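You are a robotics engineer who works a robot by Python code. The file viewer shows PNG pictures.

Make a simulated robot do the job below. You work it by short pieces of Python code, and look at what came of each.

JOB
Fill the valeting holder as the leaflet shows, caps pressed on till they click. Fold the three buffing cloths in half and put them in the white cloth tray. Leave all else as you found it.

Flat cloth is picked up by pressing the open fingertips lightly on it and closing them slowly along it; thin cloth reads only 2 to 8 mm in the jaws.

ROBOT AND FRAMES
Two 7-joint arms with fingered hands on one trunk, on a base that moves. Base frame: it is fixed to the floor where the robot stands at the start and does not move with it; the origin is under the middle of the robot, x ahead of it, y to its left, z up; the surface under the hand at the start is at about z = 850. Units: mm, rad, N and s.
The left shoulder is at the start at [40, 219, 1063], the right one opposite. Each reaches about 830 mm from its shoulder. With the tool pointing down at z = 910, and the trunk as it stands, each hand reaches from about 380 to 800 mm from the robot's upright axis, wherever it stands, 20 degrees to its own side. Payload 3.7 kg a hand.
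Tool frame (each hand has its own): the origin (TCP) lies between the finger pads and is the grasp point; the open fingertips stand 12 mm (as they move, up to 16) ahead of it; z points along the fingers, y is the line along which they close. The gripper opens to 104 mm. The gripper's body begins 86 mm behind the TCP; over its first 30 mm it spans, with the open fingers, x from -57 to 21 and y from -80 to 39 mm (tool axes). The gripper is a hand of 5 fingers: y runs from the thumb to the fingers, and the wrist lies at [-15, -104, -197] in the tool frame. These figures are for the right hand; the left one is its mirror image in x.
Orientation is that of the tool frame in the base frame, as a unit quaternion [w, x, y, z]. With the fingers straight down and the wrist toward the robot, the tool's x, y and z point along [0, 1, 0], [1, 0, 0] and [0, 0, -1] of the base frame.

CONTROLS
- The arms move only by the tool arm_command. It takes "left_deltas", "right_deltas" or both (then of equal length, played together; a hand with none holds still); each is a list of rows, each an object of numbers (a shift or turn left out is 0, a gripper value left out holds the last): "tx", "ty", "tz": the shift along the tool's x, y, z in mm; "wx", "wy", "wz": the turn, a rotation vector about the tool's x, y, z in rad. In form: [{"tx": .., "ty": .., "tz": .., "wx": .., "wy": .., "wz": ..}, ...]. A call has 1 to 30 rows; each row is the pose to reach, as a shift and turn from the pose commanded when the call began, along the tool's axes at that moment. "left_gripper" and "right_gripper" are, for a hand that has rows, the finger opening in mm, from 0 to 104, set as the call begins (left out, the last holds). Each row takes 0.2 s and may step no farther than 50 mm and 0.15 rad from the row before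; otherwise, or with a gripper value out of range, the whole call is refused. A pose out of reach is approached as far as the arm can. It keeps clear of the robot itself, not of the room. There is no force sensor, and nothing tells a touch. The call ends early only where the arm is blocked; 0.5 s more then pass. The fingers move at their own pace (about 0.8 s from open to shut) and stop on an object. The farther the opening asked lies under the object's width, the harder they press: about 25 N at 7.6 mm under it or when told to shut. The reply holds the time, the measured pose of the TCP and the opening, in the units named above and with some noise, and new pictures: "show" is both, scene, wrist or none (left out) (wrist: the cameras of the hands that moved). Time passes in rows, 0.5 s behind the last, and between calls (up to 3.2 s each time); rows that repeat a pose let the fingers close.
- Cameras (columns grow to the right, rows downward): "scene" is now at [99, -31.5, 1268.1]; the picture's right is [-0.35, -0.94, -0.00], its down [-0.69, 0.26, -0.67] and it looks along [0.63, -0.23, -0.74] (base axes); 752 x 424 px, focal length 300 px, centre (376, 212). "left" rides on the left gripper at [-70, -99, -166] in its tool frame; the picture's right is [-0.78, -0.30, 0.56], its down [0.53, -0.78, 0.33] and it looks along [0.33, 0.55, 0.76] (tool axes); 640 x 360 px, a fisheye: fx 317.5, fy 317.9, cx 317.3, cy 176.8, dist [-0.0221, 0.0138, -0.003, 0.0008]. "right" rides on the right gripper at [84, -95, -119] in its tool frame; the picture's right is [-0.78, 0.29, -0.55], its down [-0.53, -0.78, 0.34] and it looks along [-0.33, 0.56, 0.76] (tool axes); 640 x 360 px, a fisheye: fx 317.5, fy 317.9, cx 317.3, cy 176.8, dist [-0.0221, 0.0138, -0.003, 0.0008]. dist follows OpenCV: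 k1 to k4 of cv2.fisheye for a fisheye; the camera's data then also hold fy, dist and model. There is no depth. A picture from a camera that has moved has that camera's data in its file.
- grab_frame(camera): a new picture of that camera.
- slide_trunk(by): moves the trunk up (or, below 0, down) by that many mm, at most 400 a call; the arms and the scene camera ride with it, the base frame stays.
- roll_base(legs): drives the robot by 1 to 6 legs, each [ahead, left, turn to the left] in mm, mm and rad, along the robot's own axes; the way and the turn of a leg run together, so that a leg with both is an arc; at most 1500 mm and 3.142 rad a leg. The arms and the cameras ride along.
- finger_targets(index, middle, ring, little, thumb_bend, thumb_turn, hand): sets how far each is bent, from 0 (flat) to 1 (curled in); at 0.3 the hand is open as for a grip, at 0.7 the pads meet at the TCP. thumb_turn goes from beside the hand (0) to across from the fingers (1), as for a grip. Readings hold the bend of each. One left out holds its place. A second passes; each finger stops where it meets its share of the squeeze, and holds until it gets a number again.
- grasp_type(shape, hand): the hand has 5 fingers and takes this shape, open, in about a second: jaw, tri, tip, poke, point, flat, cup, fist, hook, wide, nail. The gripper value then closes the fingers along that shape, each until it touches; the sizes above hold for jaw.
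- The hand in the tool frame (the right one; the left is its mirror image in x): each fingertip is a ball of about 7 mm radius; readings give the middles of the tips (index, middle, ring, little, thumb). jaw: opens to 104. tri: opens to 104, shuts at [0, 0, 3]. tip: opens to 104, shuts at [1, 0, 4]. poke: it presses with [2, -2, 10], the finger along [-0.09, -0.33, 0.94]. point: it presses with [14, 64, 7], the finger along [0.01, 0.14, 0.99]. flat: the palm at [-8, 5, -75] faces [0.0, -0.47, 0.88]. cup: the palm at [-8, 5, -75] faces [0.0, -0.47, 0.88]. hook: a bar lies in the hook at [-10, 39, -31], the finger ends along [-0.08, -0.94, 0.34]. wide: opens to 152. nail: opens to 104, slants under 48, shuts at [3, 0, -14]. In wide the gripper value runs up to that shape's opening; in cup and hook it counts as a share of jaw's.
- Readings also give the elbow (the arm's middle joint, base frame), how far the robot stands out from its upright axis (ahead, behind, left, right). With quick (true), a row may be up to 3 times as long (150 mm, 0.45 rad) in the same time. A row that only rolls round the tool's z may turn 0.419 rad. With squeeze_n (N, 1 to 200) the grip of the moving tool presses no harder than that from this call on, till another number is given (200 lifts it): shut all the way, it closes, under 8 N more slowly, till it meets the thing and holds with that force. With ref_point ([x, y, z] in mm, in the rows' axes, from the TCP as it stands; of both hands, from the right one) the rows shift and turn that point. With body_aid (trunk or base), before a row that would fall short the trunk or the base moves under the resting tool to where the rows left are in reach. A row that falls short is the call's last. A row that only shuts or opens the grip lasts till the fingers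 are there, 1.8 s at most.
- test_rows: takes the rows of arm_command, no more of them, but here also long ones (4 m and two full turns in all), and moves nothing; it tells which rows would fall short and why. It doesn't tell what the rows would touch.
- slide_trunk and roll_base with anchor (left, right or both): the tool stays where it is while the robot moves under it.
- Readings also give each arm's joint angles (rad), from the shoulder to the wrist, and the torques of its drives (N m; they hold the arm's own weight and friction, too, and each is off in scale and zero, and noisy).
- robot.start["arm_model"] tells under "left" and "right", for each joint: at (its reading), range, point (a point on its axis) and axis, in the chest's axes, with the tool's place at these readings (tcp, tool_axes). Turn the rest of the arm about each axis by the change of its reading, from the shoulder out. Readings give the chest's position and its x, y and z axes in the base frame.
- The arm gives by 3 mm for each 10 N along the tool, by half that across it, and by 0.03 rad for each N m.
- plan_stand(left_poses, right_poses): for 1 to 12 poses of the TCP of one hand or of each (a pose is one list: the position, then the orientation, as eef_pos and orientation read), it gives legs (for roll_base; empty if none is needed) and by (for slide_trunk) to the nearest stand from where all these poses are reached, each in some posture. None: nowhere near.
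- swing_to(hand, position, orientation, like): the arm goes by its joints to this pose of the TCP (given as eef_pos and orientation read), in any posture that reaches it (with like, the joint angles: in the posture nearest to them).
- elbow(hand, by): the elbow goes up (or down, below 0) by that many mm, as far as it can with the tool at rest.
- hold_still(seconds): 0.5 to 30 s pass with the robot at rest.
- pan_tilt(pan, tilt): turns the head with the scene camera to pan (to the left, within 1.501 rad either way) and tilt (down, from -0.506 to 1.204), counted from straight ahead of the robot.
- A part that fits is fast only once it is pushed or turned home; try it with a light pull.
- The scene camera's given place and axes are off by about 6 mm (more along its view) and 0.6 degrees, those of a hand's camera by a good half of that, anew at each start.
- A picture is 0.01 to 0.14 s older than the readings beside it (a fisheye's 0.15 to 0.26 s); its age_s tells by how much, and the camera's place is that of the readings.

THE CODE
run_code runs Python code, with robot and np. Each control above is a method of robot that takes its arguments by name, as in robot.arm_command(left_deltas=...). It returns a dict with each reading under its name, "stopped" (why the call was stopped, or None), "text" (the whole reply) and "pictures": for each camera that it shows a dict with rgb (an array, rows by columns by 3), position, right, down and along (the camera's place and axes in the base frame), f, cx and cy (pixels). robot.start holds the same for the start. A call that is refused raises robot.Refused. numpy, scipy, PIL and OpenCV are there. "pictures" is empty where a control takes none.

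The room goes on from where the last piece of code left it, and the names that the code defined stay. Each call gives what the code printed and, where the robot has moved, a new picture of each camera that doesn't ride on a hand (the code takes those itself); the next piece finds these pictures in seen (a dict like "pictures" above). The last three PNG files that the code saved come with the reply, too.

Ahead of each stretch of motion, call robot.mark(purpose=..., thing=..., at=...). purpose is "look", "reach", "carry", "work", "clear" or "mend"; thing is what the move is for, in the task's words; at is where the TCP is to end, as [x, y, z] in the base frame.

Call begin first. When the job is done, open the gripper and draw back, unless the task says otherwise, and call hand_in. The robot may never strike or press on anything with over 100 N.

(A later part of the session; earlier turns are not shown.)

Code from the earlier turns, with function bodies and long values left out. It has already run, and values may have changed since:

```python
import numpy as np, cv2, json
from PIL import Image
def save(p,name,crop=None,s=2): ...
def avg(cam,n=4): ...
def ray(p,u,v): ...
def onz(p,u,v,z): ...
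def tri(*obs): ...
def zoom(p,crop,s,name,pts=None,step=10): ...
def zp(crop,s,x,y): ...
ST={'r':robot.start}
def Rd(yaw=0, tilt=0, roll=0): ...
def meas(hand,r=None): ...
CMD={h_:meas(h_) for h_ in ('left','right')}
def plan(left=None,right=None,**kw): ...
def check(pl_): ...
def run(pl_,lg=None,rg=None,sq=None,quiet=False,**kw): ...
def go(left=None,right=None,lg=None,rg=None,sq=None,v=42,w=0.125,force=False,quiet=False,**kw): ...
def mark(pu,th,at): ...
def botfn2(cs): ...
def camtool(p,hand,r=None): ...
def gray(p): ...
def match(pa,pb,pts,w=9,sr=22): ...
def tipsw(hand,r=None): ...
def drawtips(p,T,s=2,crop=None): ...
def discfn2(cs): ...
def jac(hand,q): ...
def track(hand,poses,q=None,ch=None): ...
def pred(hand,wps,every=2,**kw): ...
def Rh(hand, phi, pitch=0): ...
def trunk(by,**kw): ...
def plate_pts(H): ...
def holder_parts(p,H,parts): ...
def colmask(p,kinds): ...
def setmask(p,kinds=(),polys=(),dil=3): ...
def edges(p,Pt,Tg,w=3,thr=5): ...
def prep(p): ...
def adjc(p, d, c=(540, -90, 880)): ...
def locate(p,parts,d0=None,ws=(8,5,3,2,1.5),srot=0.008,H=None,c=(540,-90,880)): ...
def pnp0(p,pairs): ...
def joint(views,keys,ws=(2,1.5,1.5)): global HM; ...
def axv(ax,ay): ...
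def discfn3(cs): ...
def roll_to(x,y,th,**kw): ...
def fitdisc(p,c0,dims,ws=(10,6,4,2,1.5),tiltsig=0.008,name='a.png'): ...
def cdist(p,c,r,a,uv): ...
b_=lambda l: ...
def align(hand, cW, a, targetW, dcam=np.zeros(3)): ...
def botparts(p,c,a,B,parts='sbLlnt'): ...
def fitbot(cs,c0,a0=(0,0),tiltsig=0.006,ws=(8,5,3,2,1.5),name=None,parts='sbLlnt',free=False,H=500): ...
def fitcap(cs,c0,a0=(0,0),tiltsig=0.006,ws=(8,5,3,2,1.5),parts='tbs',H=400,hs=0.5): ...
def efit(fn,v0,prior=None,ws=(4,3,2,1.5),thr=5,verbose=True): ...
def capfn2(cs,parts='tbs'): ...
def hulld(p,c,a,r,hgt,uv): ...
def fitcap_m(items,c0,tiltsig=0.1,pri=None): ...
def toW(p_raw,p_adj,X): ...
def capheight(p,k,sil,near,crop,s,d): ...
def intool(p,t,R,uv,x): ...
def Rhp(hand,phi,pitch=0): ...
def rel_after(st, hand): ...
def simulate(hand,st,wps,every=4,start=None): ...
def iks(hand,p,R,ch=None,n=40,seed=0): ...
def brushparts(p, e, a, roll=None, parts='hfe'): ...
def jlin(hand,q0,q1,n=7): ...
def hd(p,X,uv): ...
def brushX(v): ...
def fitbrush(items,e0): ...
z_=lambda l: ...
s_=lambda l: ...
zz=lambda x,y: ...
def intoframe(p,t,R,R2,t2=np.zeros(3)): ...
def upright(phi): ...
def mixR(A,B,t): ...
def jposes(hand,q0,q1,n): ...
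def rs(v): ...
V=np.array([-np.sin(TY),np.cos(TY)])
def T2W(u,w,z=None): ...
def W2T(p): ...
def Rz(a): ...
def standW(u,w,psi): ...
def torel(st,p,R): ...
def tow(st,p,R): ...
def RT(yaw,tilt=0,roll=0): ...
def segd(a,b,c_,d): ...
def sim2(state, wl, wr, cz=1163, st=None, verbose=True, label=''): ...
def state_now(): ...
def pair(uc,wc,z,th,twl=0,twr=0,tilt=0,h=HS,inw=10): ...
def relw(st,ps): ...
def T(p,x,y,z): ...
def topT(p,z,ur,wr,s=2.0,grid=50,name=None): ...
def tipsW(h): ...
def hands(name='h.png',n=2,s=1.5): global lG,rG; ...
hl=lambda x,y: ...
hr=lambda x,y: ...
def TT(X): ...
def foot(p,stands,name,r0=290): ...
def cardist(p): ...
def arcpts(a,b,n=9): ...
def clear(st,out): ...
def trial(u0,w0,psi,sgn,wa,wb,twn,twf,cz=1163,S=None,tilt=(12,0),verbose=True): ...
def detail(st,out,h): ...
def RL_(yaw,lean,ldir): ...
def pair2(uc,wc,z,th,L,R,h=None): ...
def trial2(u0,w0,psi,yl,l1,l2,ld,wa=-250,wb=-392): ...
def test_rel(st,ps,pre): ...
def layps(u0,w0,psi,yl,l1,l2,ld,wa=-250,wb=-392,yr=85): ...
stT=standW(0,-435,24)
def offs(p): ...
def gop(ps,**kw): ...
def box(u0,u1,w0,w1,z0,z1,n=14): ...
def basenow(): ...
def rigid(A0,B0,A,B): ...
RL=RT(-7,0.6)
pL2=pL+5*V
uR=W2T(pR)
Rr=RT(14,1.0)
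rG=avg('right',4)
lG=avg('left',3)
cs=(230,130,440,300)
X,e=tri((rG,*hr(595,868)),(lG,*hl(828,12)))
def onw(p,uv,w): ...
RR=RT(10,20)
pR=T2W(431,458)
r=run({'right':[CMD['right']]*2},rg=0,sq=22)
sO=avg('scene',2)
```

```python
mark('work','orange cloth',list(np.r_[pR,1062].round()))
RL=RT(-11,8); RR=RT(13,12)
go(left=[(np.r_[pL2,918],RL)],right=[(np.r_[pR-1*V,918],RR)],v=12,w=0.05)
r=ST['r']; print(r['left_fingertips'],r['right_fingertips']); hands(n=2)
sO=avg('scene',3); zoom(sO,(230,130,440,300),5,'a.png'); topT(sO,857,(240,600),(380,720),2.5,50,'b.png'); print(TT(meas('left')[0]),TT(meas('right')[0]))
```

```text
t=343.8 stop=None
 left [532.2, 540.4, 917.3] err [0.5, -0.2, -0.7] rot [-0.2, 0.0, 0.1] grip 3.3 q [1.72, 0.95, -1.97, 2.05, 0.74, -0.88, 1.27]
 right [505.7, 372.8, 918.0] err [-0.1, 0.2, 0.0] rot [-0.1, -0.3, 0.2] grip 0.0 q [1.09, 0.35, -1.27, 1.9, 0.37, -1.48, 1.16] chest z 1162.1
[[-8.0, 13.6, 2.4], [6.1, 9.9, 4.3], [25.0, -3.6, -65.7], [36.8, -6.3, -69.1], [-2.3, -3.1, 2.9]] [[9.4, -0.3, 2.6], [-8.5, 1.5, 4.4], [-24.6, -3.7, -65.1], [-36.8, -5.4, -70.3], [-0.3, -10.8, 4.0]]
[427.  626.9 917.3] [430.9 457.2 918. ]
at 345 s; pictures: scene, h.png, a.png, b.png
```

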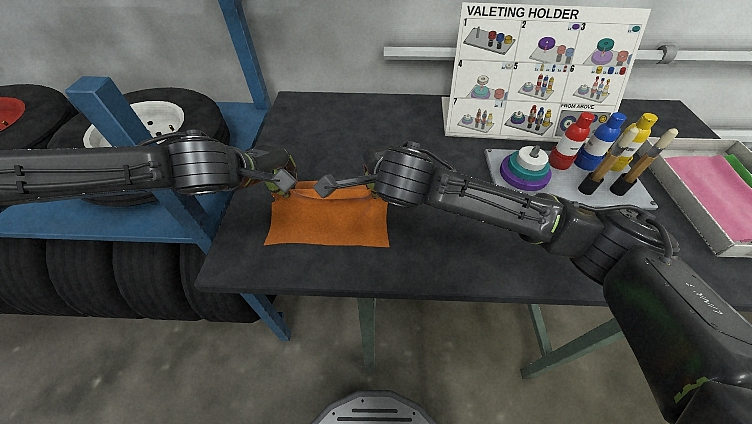

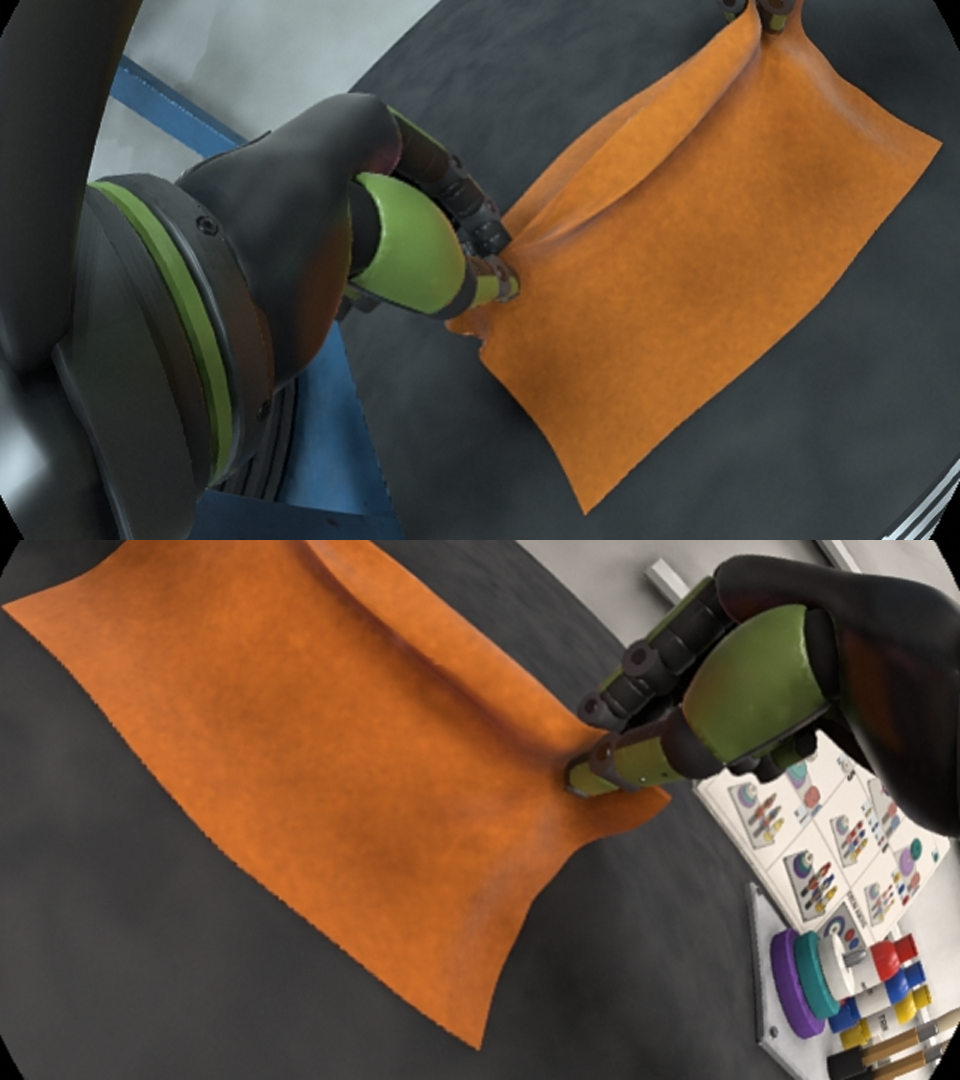

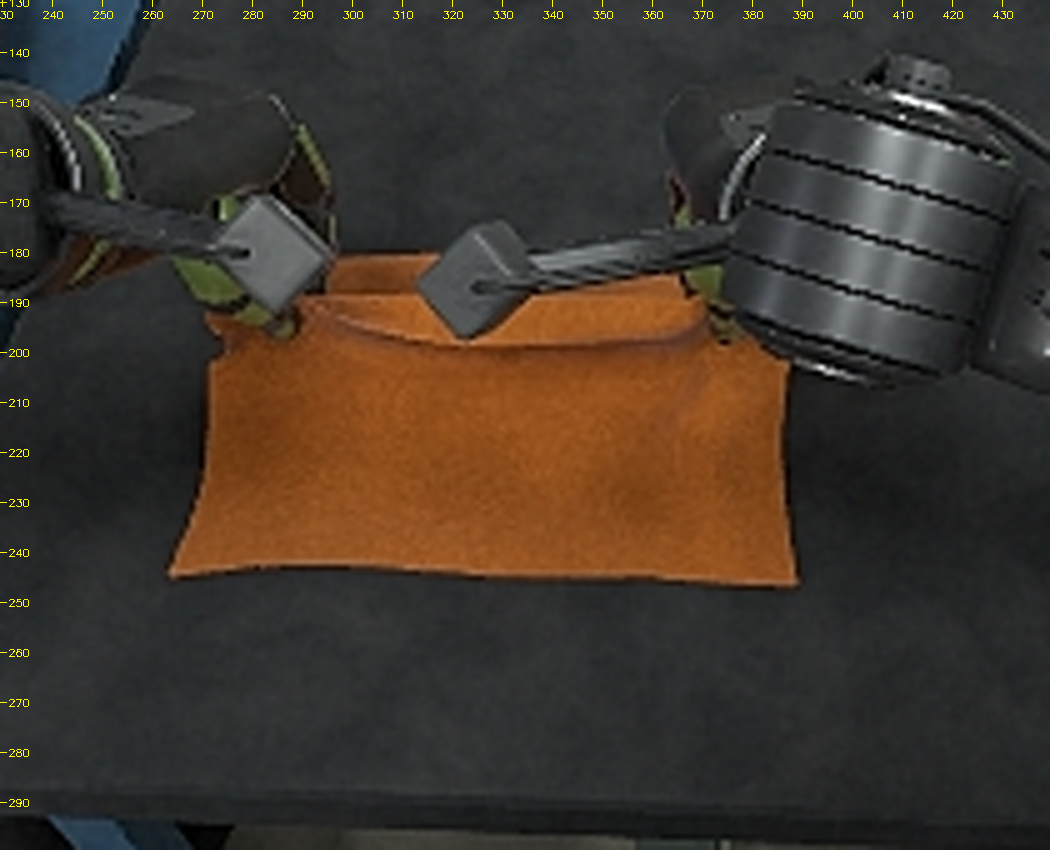

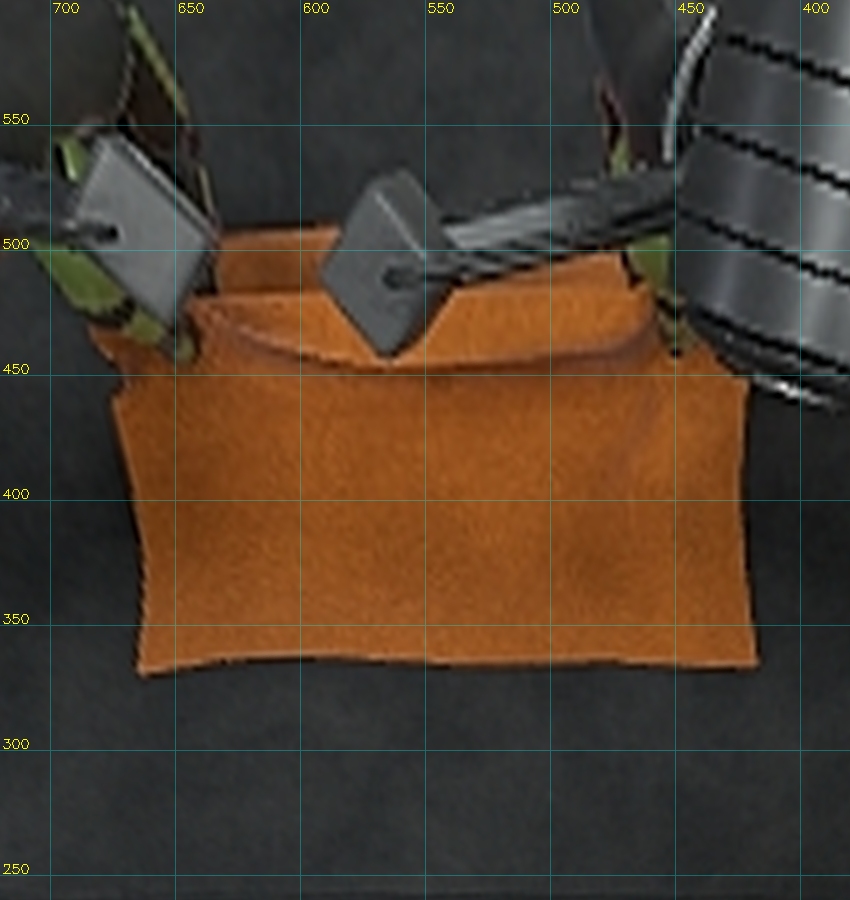

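```python
print(np.linalg.norm(CMD['left'][0]-CMD['right'][0]))
HSg=85.0
stN=ST['r']['robot x, y, heading']
carry={'left':(np.array([480,HSg,1062.]),Rd(-13,20)),'right':(np.array([480,-HSg,1062.]),Rd(13,20))}
cL=tow(stN,*carry['left']); cR=tow(stN,*carry['right'])
print(cL,cR)
upL=(CMD['left'][0]+[0,0,67],CMD['left'][1]); upR=(CMD['right'][0]+[0,0,67],CMD['right'][1])
pl_=plan([upL,cL],[upR,cR],v=32,w=0.125); print(check(pl_))
```

```text
170.05954839408457
(array([ 482.71,  449.92, 1062.  ]), array([[ 0.37,  0.87,  0.32],
       [ 0.93, -0.35, -0.13],
       [ 0.  ,  0.34, -0.94]])) (array([ 457.31,  281.82, 1062.  ]), array([[-0.08,  0.94,  0.34],
       [ 1.  ,  0.07,  0.03],
       [ 0.  ,  0.34, -0.94]]))
every row is in reach
left fingertips at the last pose, as now bent (base frame): [[492.0, 438.0, 1064.0], [495.0, 452.0, 1061.0], [467.0, 484.0, 1122.0], [469.0, 496.0, 1125.0], [480.0, 449.0, 1058.0]]
right fingertips at the last pose, as now bent (base frame): [[458.0, 292.0, 1059.0], [461.0, 274.0, 1058.0], [433.0, 256.0, 1122.0], [432.0, 244.0, 1126.0], [449.0, 282.0, 1055.0]]
at 348 s; pictures: scene
```

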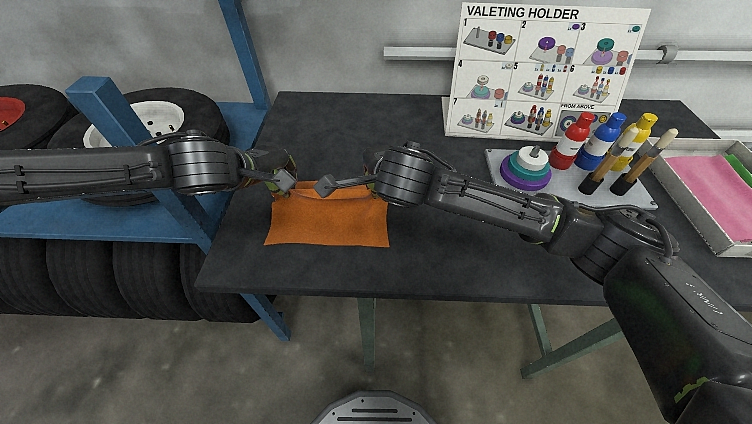

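```python
mark('work','orange cloth',cR[0])
r=run(pl_,None,None,None,False)
sA=avg('scene',3); save(sA,'s.png') if False else Image.fromarray(cv2.resize(sA['rgb'],None,fx=2,fy=2,interpolation=cv2.INTER_CUBIC)).save('s.png')
hands('h.png',2)
```

```text
t=350.3 stop=None
 left [482.7, 450.1, 1062.1] err [-0.0, 0.2, 0.1] rot [0.1, 0.2, 0.1] grip 3.2 q [1.97, 0.76, -1.81, 2.27, 0.81, -1.21, 1.52]
 right [457.3, 281.9, 1061.8] err [-0.0, 0.1, -0.2] rot [-0.2, 0.1, 0.3] grip 0.0 q [1.25, 0.66, -1.01, 2.27, 0.65, -1.61, 1.07] chest z 1161.7
at 352 s; pictures: scene, s.png, h.png
```

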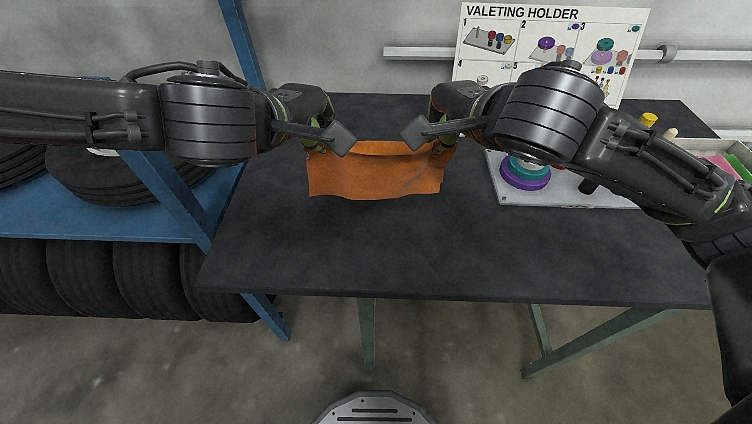

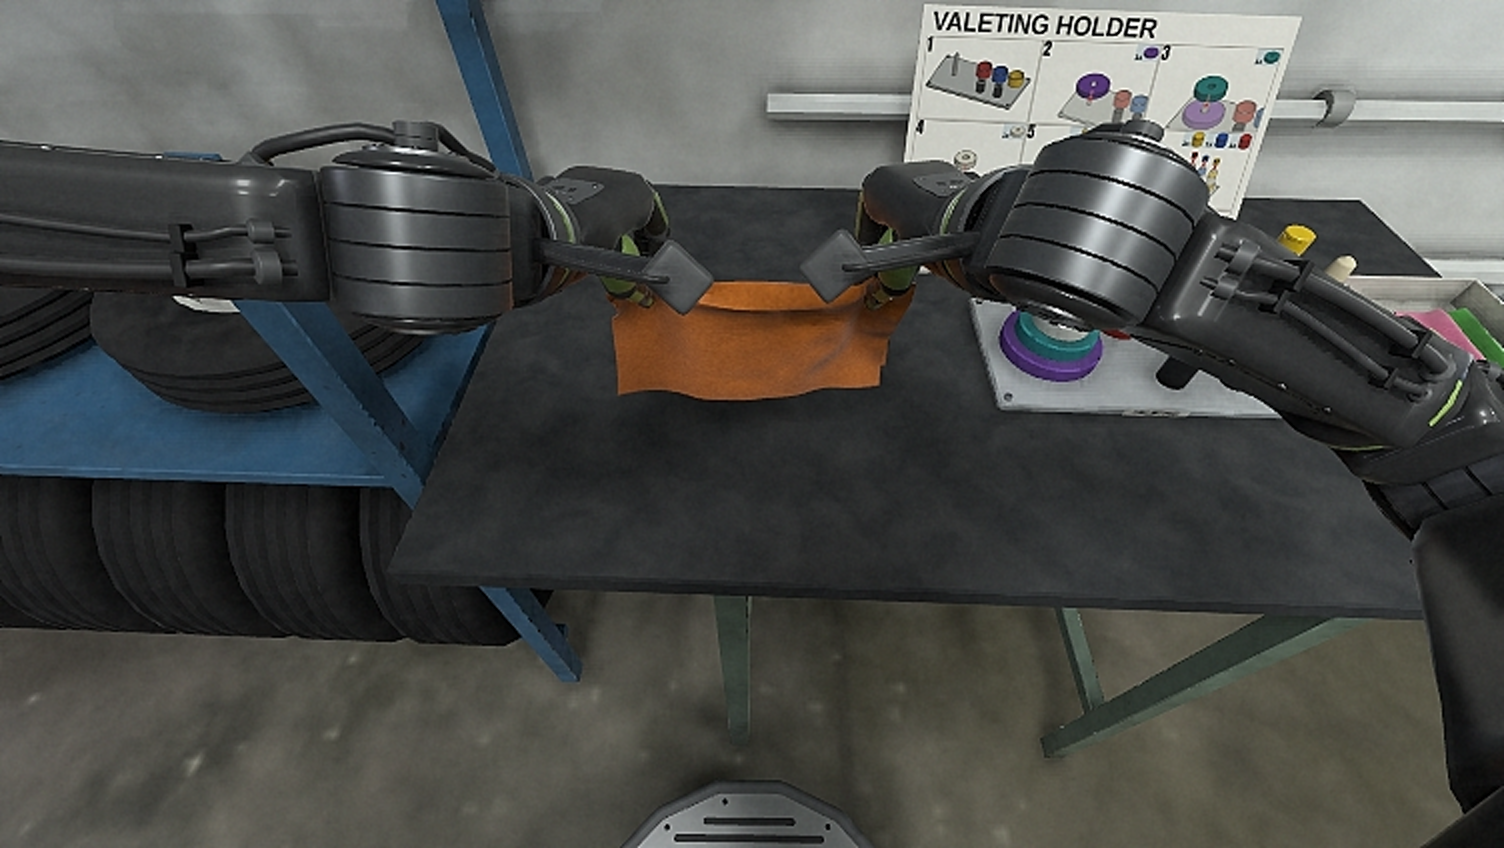

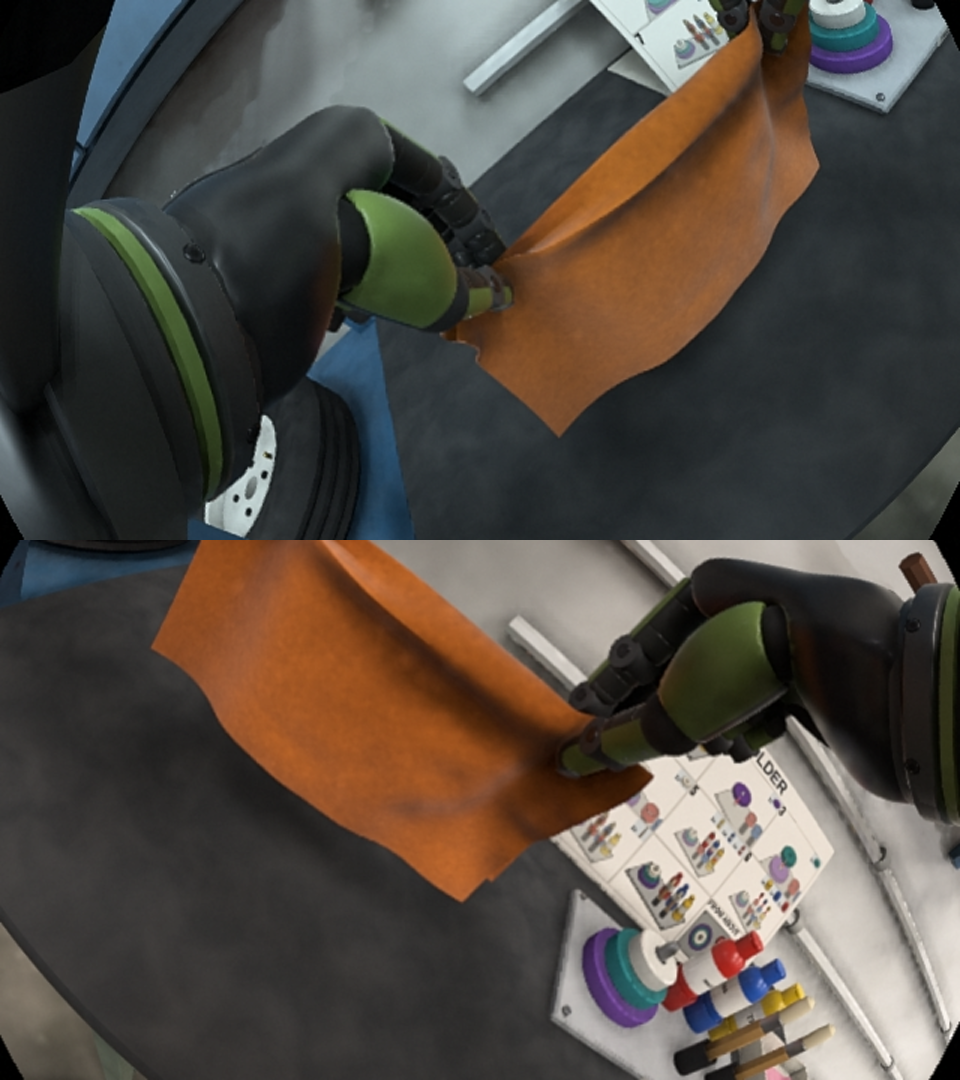

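```python
zoom(sA,(290,120,470,215),7,'z1.png')
zoom(rG,(270,120,450,260),6,'z2.png')
zoom(lG,(270,150,420,310),6,'z3.png')
print(tri((sA,440,192.5),(rG,309,241),(lG,545,111)))
print(tri((sA,309,197),(rG,102,72),(lG,373,290)))
```

```text
(array([462.82, 246.63, 936.24]), [4.6, 6.0, 4.5])
(array([480.03, 489.63, 941.95]), [0.6, 3.8, 4.4])
at 352 s; pictures: z1.png, z2.png, z3.png
```

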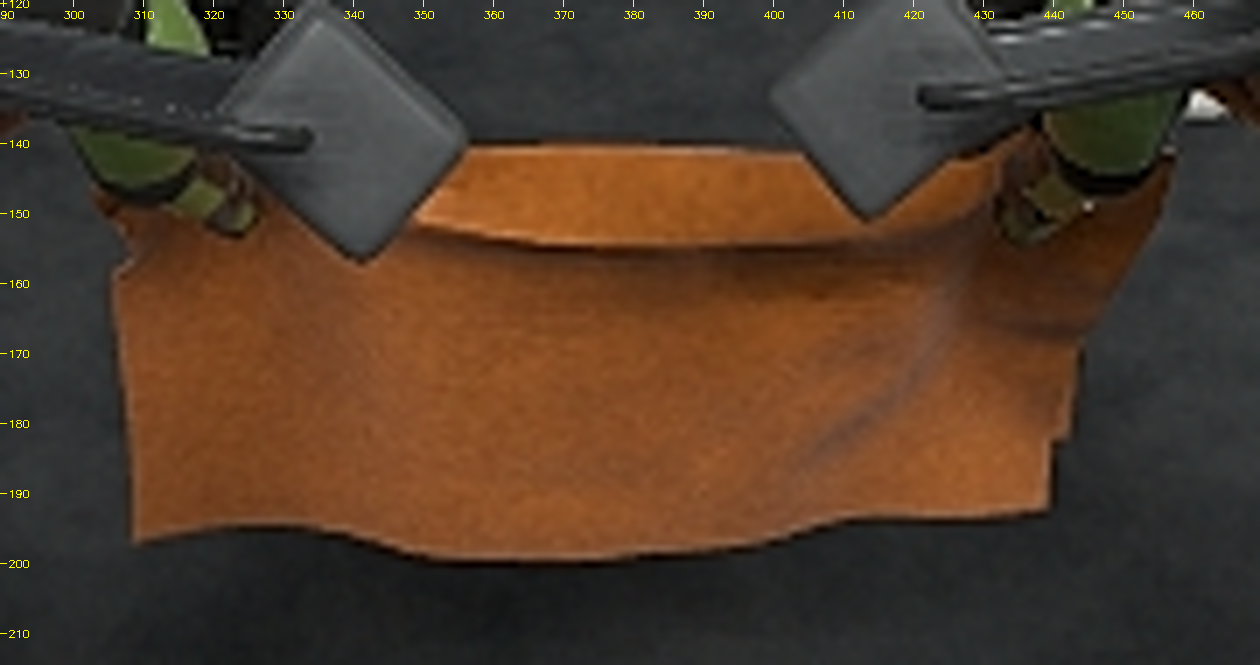

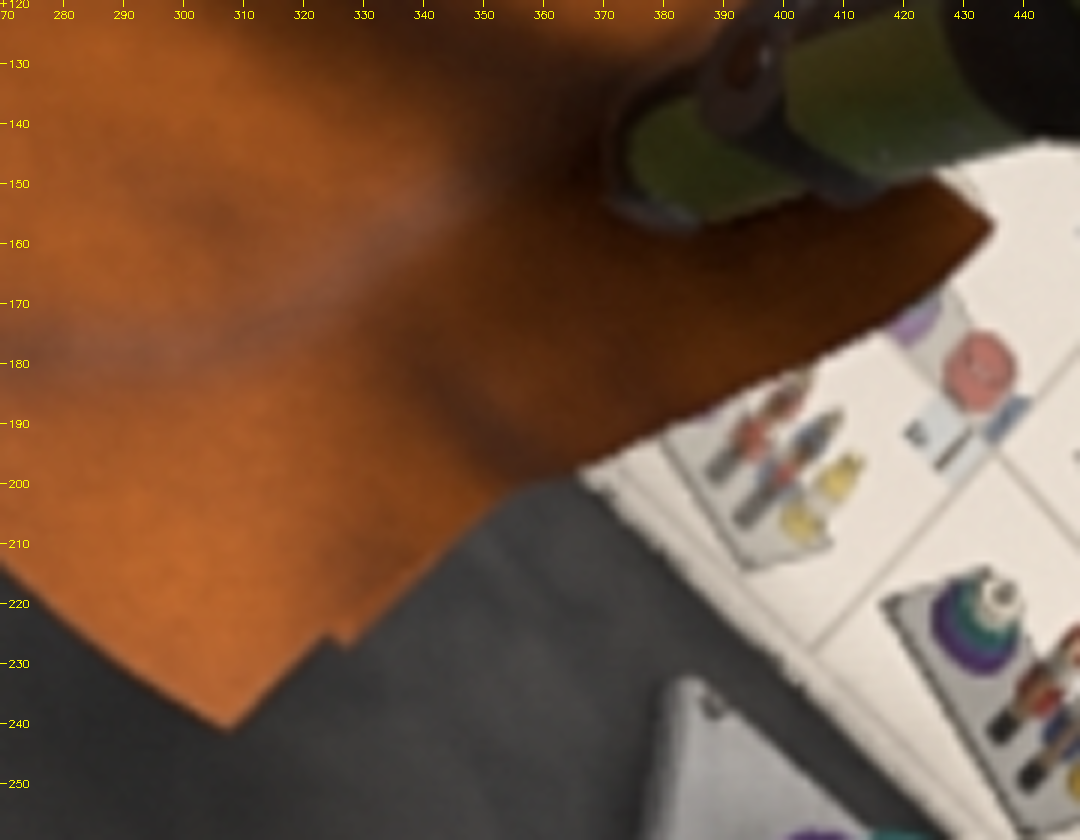

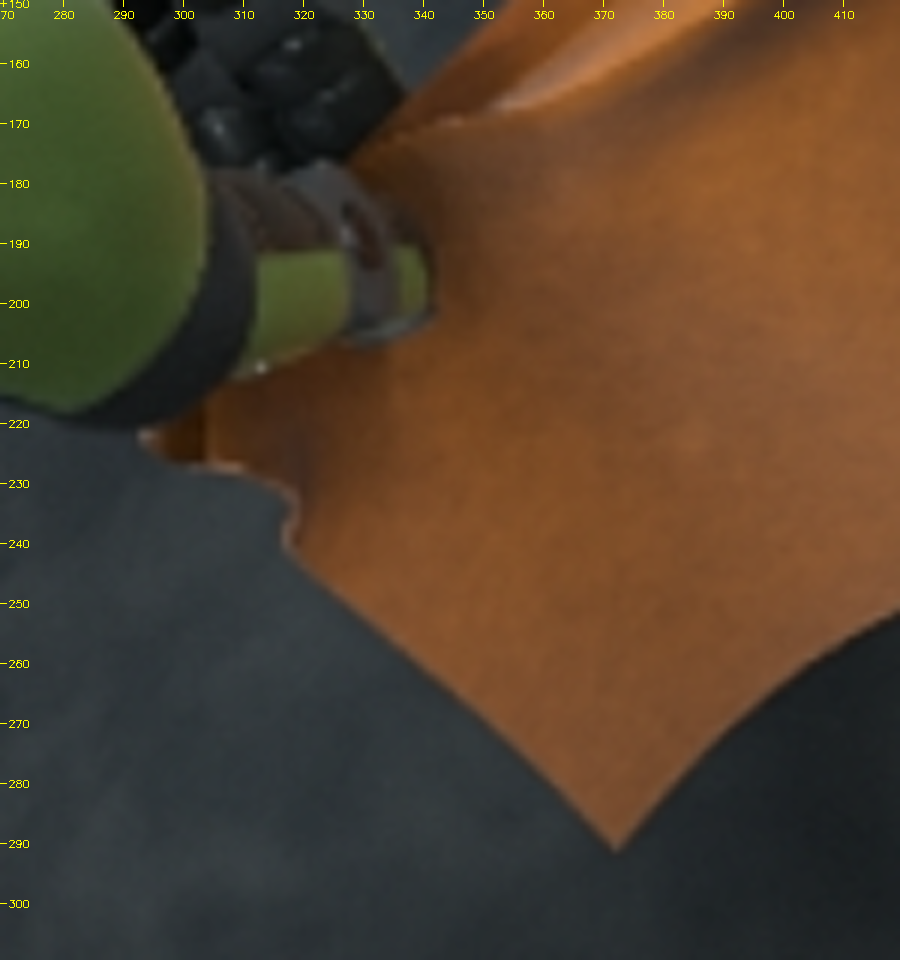

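```python
a=tri((sA,439.5,192.5),(rG,307.5,241)); b=tri((sA,442,182.5),(rG,327.5,227.5))
print(a,b, W2T(a[0]) if True else '', W2T(b[0]))
print(basenow())
for (p,ps_) in arcpts(basenow(),(0,-435,24),19):
    print(p.round(),round(ps_,1),round(np.linalg.norm(p-[276,-178])),round(np.linalg.norm(p-[277,452])))
```

```text
(array([478.75, 240.2 , 916.13]), [4.6, 4.6]) (array([476.86, 240.2 , 946.25]), [3.8, 3.8]) [428.08 321.93] [426.23 321.59]
(np.float64(-82.76972050940888), np.float64(429.72560241018266), np.float64(1.705633073037652))
[-83. 430.] 1.7 706 360
[-87. 381.] 2.9 667 371
[-90. 333.] 4.2 629 386
[-92. 284.] 5.4 591 406
[-94. 236.] 6.7 555 429
[-94. 187.] 7.9 520 456
[-93. 139.] 9.1 486 485
[-91.  90.] 10.4 454 516
[-88.  42.] 11.6 425 549
[-84.  -7.] 12.9 398 583
[-78. -55.] 14.1 375 619
[ -72. -103.] 15.3 356 656
[ -65. -151.] 16.6 342 693
[ -57. -199.] 17.8 333 732
[ -47. -247.] 19.0 331 770
[ -37. -294.] 20.3 334 810
[ -26. -341.] 21.5 343 849
[ -13. -388.] 22.8 358 889
[   0. -435.] 24.0 377 929
at 352 s; pictures: none, as the robot has not moved
```

```python
for nm,(u,v,z) in {'tube1':(587,191,856),'tube2':(620,193,856),'plateFL':(499,204,856),'plateFR':(657,207,856),'disc':(526,185,865)}.items():
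    X=onz(sA,u,v,z); print(nm,W2T(X).round())
for (p,ps_) in arcpts(basenow(),(0,-435,24),19):
    M=Rz(np.radians(ps_))[:2,:2]
    print((p+M@[495,125]).round(),(p+M@[495,-125]).round())
```

```text
tube1 [495. -33.]
tube2 [ 491. -105.]
plateFL [450. 176.]
plateFR [ 452. -166.]
disc [501. 106.]
[408. 569.] [416. 320.]
[401. 532.] [414. 282.]
[394. 494.] [413. 244.]
[388. 456.] [412. 207.]
[384. 417.] [413. 169.]
[379. 379.] [414. 131.]
[376. 341.] [416.  94.]
[374. 302.] [419.  56.]
[372. 264.] [422.  19.]
[371. 225.] [427. -18.]
[371. 187.] [432. -56.]
[372. 148.] [438. -93.]
[374. 110.] [ 445. -130.]
[376.  71.] [ 453. -167.]
[380.  33.] [ 461. -203.]
[384.  -5.] [ 471. -240.]
[389. -43.] [ 481. -276.]
[395. -82.] [ 491. -312.]
[ 401. -119.] [ 503. -348.]
at 352 s; pictures: none, as the robot has not moved
```

```python
mark('carry','orange cloth',T2W(504,-455,1060) if False else tow(stT,*carry['right'])[0])
r=roll_to(*stT)
print(basenow(),[W2T(CMD[h][0]).round() for h in ('left','right')])
sT=avg('scene',3); Image.fromarray(cv2.resize(sT['rgb'],None,fx=2,fy=2,interpolation=cv2.INTER_CUBIC)).save('s.png')
hands('h.png',2)
```

```text
[-112.3675324098284, -866.9303406712111, 0.38911010752322317] [-74.9, -445.6, 0.236]
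t=357.3 stop=None
 left [367.9, -248.9, 1062.1] err [0.0, 0.0, 0.0] rot [0.0, 0.0, 0.0] grip 3.2 q [1.97, 0.76, -1.81, 2.27, 0.81, -1.21, 1.52]
 right [407.9, -413.5, 1062.0] err [0.0, 0.0, 0.0] rot [0.0, 0.0, 0.0] grip 0.0 q [1.25, 0.66, -1.01, 2.27, 0.65, -1.61, 1.07] chest z 1161.7
(np.float64(5.981277714623118), np.float64(-451.8114588154008), np.float64(23.82180396508743)) [array([ 406., -179.]), array([ 475., -334.])]
at 359 s; pictures: scene, s.png, h.png
```

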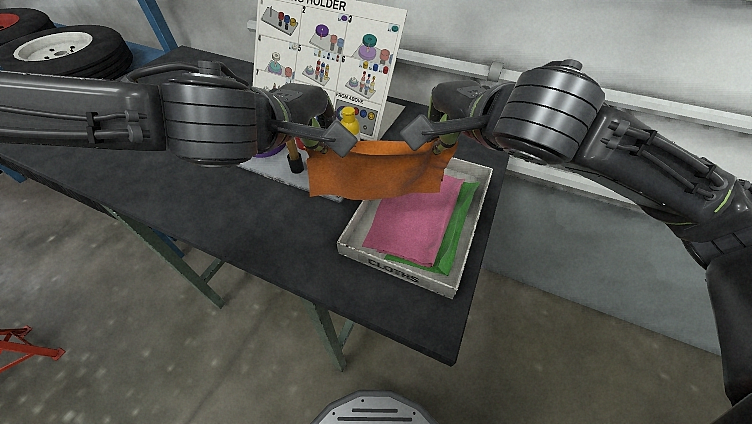

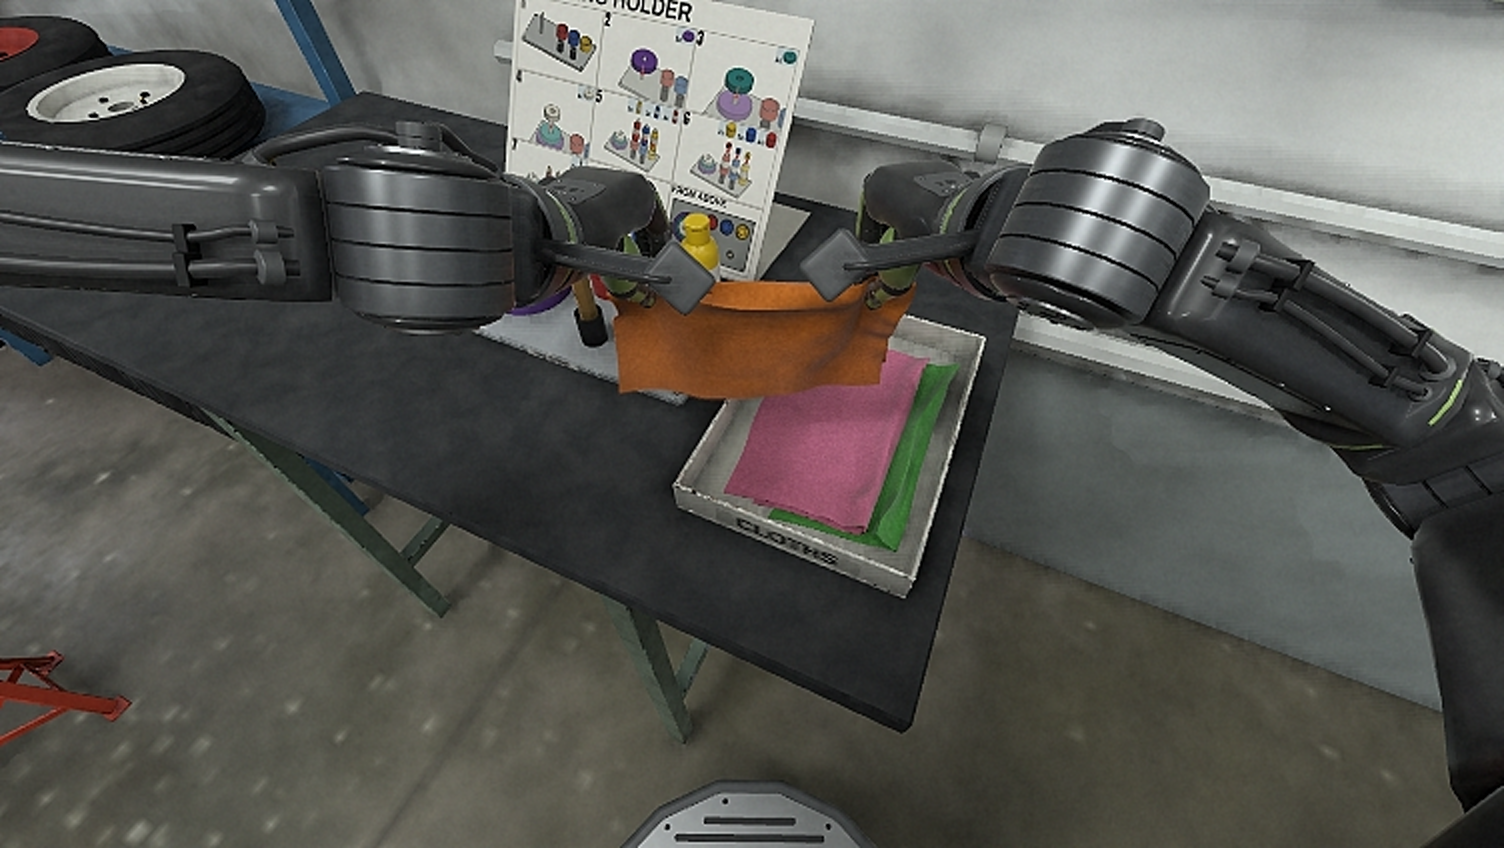

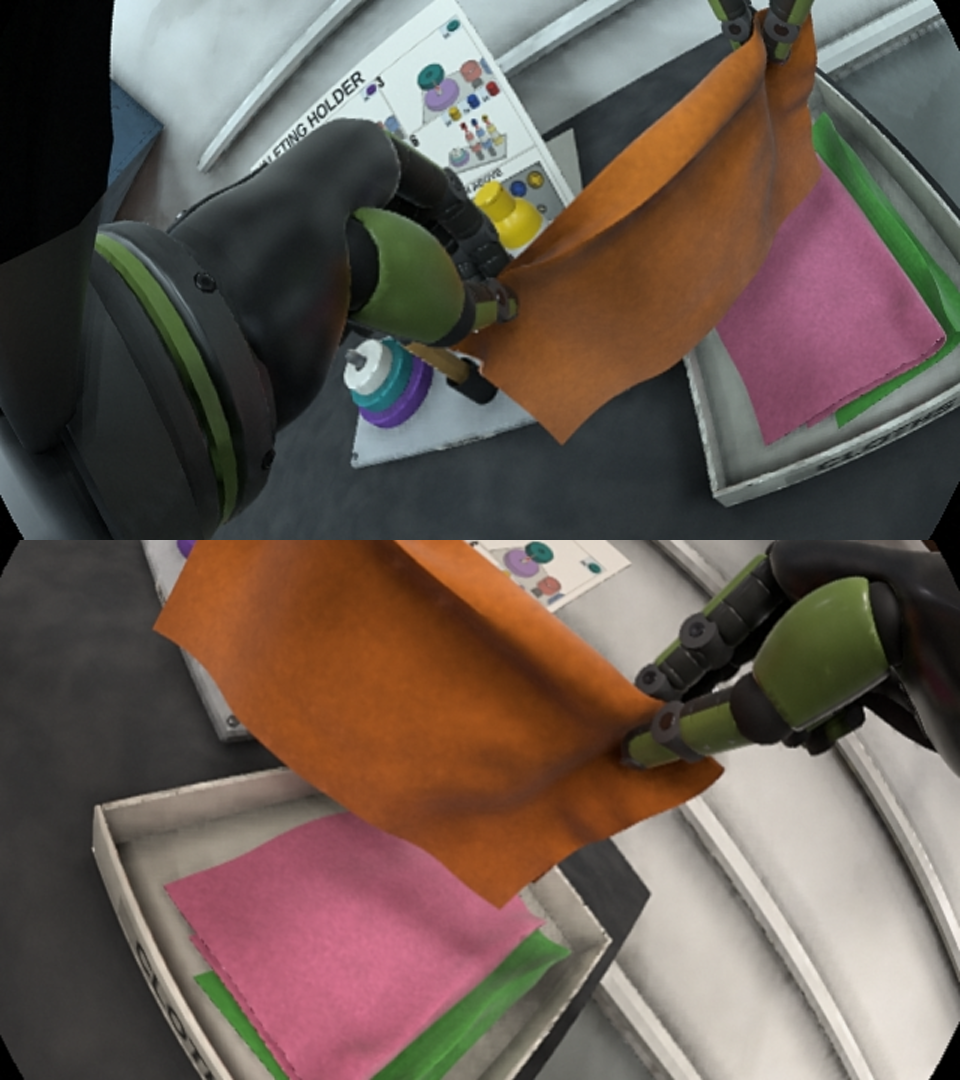

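```python
hands('h.png',2)
topT(sT,868,(320,690),(-480,-190),3,50,'t.png')
print(rG['position'],rG['along'],rG['f'],rG['cx'])
```

```text
[ 222.4 -403.  1089.4] [ 0.85  0.06 -0.52] 317.5 317.3
at 362 s; pictures: h.png, t.png
```

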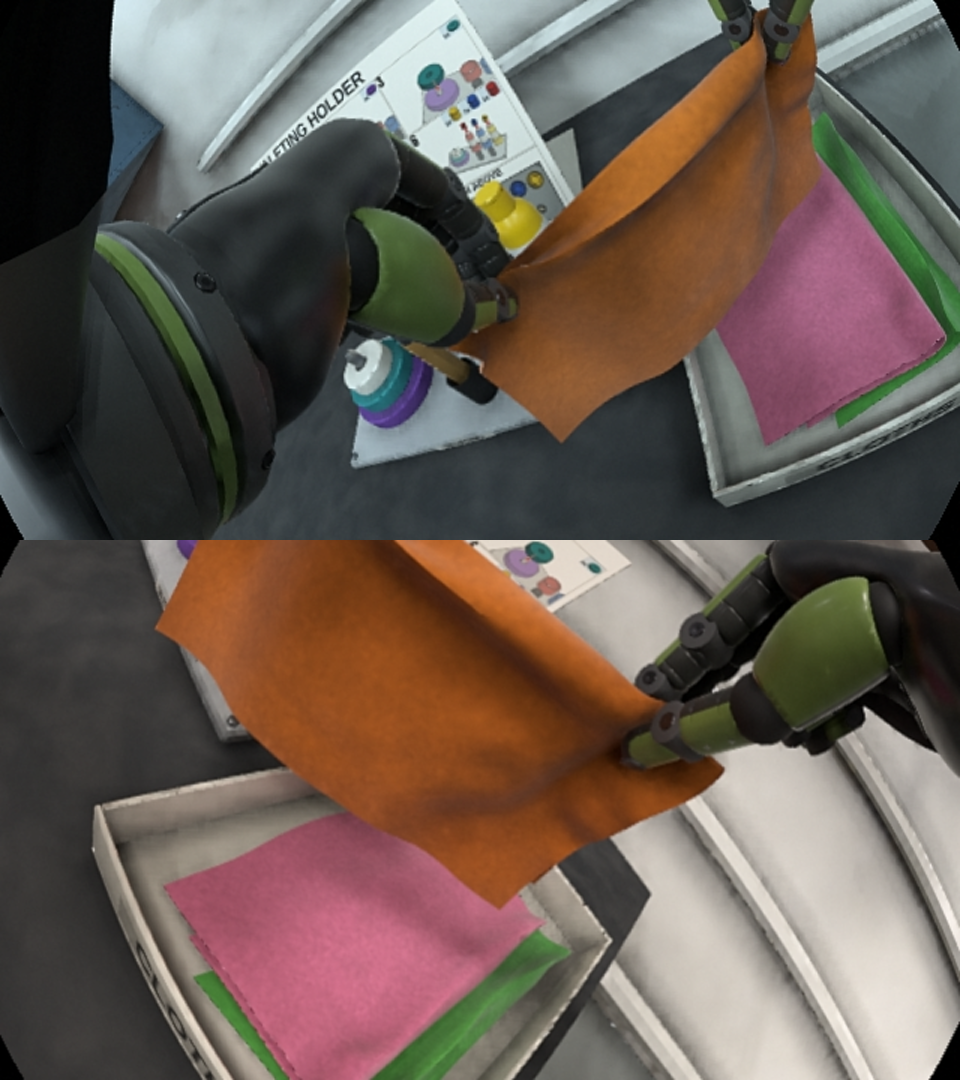

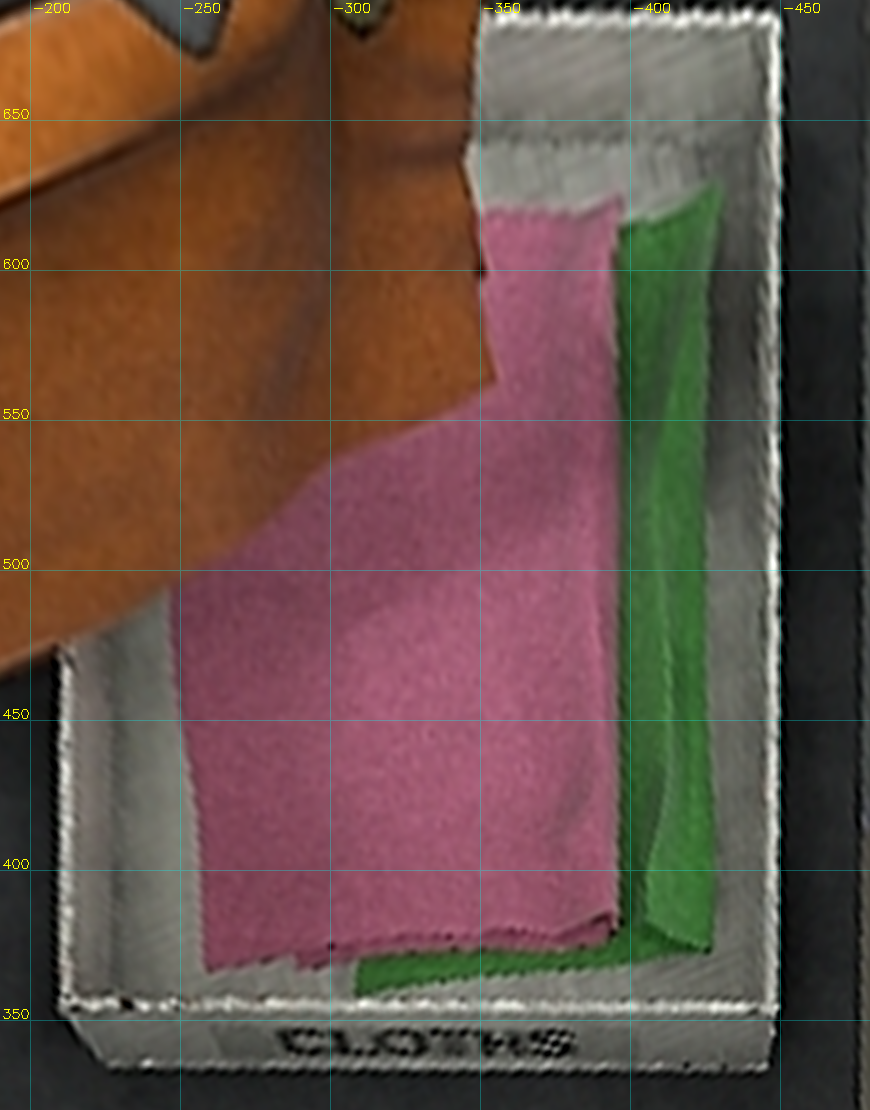

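```python
for h,g in (('left',lG),('right',rG)):
    p,R=meas(h,ST['r'])
    print(h,(R.T@(g['position']-p)).round(1),(R.T@g['along']).round(3),(R.T@g['right']).round(3))
r_=robot.grab_frame(camera='right'); print(r_['text'][:1500]); print({k:v for k,v in r_['pictures']['right'].items() if k!='rgb'})
```

```text
left [ -70.  -102.3 -164.3] [0.33 0.55 0.77] [-0.78 -0.31  0.55]
right [  93.  -141.9  -80.6] [-0.33  0.56  0.76] [-0.79  0.28 -0.55]
taken
{'position': array([ 222.4, -403. , 1089.4]), 'right': array([ 0.42, -0.67,  0.61]), 'down': array([-0.31, -0.74, -0.59]), 'along': array([ 0.85,  0.06, -0.52]), 'f': 317.5, 'cx': 317.3, 'cy': 176.8, 'fy': 317.9, 'dist': array([-0.02,  0.01, -0.  ,  0.  ]), 'model': 'fisheye', 'age_s': 0.26}
at 365 s; pictures: none, as the robot has not moved
```

```python
UC=505
cen=(W2T(CMD['left'][0])+W2T(CMD['right'][0]))[:2]/2; print(cen)
ps=[pair2(cen[0]+.33*(UC-cen[0]),(2*cen[1]-244)/3,1060,46,(33,20,15),(56,17,24)),
    pair2(cen[0]+.66*(UC-cen[0]),-246,1048,68,(52,19,-8),(74,12,24)),
    pair2(UC,-250,1016,90,(73,18,-30),(91,8,24))]
ps=[offs(p) for p in ps]
pl_=plan([p['left'] for p in ps],[p['right'] for p in ps],v=30,w=0.1)
print(check(pl_)[:300])
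cl=np.array([-70,-99,-166.]); cr=np.array([84,-95,-119.])
def camd(L,R): return np.linalg.norm(L[0]+L[1]@cl-R[0]-R[1]@cr)
print('now',camd(CMD['left'],CMD['right']))
for L,R in zip(pl_['left'],pl_['right']): print(W2T(L[0]).round(),round(L[0][2]),W2T(R[0]).round(),round(camd(L,R)),round(np.linalg.norm(L[0]-R[0])))
lay=[pair2(UC,-277,987,90,(73,15,-30),(91,6,24)),pair2(UC,-313,953,90,(73,12,-30),(91,4,24)),pair2(UC,-347,921,90,(73,9,-30),(91,2,24)),pair2(UC,-372,895,90,(73,7,-30),(91,0,24))]
lay=[offs(p) for p in lay]
print([round(camd(p['left'],p['right'])) for p in lay])
pl2=plan([p['left'] for p in ps+lay],[p['right'] for p in ps+lay],v=30,w=0.1); print(len(pl2['left']),check(pl2)[:300])
```

```text
[ 440.87 -256.51]
every row is in reach
left fingertips at the last pose, as now bent (base frame): [[382.0, -312.0, 1015.0], [370.0, -309.0, 1009.0], [330.0, -299.0, 1071.0], [318.0, -295.0, 1071.0], [370.0, -324.0, 1014.0]]
right fingertips at the last pose, as now bent (base frame): [[528.0, -346.0, 1012.0], [546.
now 94.3639375660052
[ 405. -181.] 1062 [ 483. -331.] 93 169
[ 403. -184.] 1062 [ 494. -325.] 91 168
[ 402. -188.] 1061 [ 506. -319.] 90 167
[ 402. -192.] 1060 [ 517. -313.] 89 167
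[ 402. -196.] 1059 [ 528. -306.] 93 166
[ 403. -201.] 1056 [ 538. -297.] 99 166
[ 404. -207.] 1053 [ 548. -288.] 105 165
[ 405. -213.] 1048 [ 558. -279.] 111 166
[ 407. -221.] 1043 [ 566. -271.] 113 167
[ 411. -229.] 1036 [ 575. -263.] 115 168
[ 415. -238.] 1028 [ 582. -256.] 117 168
[ 419. -246.] 1020 [ 588. -250.] 118 169
[ 421. -250.] 1016 [ 590. -247.] 119 169
[110, 102, 94, 89]
19 every row is in reach
left fingertips at the last pose, as now bent (base frame): [[361.0, -432.0, 893.0], [347.0, -428.0, 890.0], [317.0, -427.0, 957.0], [305.0, -423.0, 960.0], [348.0, -443.0, 892.0]]
right fingertips at the last pose, as now bent (base frame): [[506.0, -466.0, 892.0], [524.0, -46
at 369 s; pictures: scene
```

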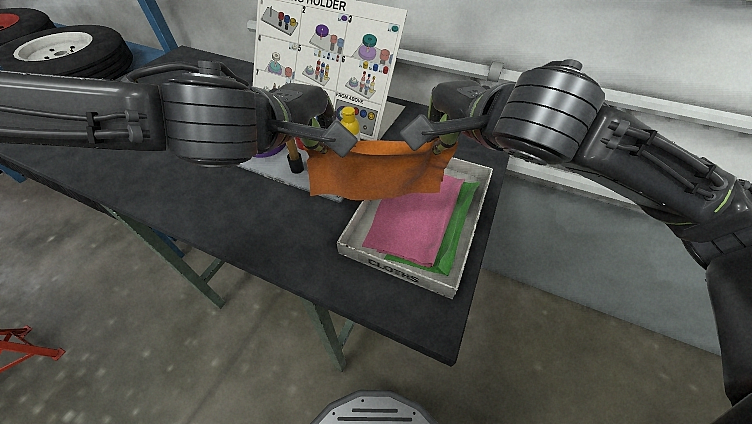

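```python
mark('carry','orange cloth',lay[-1]['right'][0])
r=run(pl_)
sT=avg('scene',3); Image.fromarray(cv2.resize(sT['rgb'],None,fx=2,fy=2,interpolation=cv2.INTER_CUBIC)).save('s.png')
hands('h.png',2)
for h,g in (('left',lG),('right',rG)):
    p,R=meas(h,ST['r']); print(h,(R.T@(g['position']-p)).round(1))
```

```text
t=372.6 stop=None
 left [369.5, -319.8, 1015.9] err [-0.0, 1.3, -0.1] rot [-0.0, -0.3, -0.2] grip 3.2 q [1.76, 0.29, -1.61, 1.94, 1.17, -1.82, 2.55]
 right [536.3, -347.9, 1015.4] err [-0.5, 0.6, -0.6] rot [0.1, -0.1, -0.1] grip 0.0 q [1.37, 0.37, -1.03, 1.2, 1.41, -1.24, -0.5] chest z 1162.0
left [ -66.3 -103.4 -165.4]
right [  95.3 -148.1 -108.9]
at 373 s; pictures: scene, s.png, h.png
```

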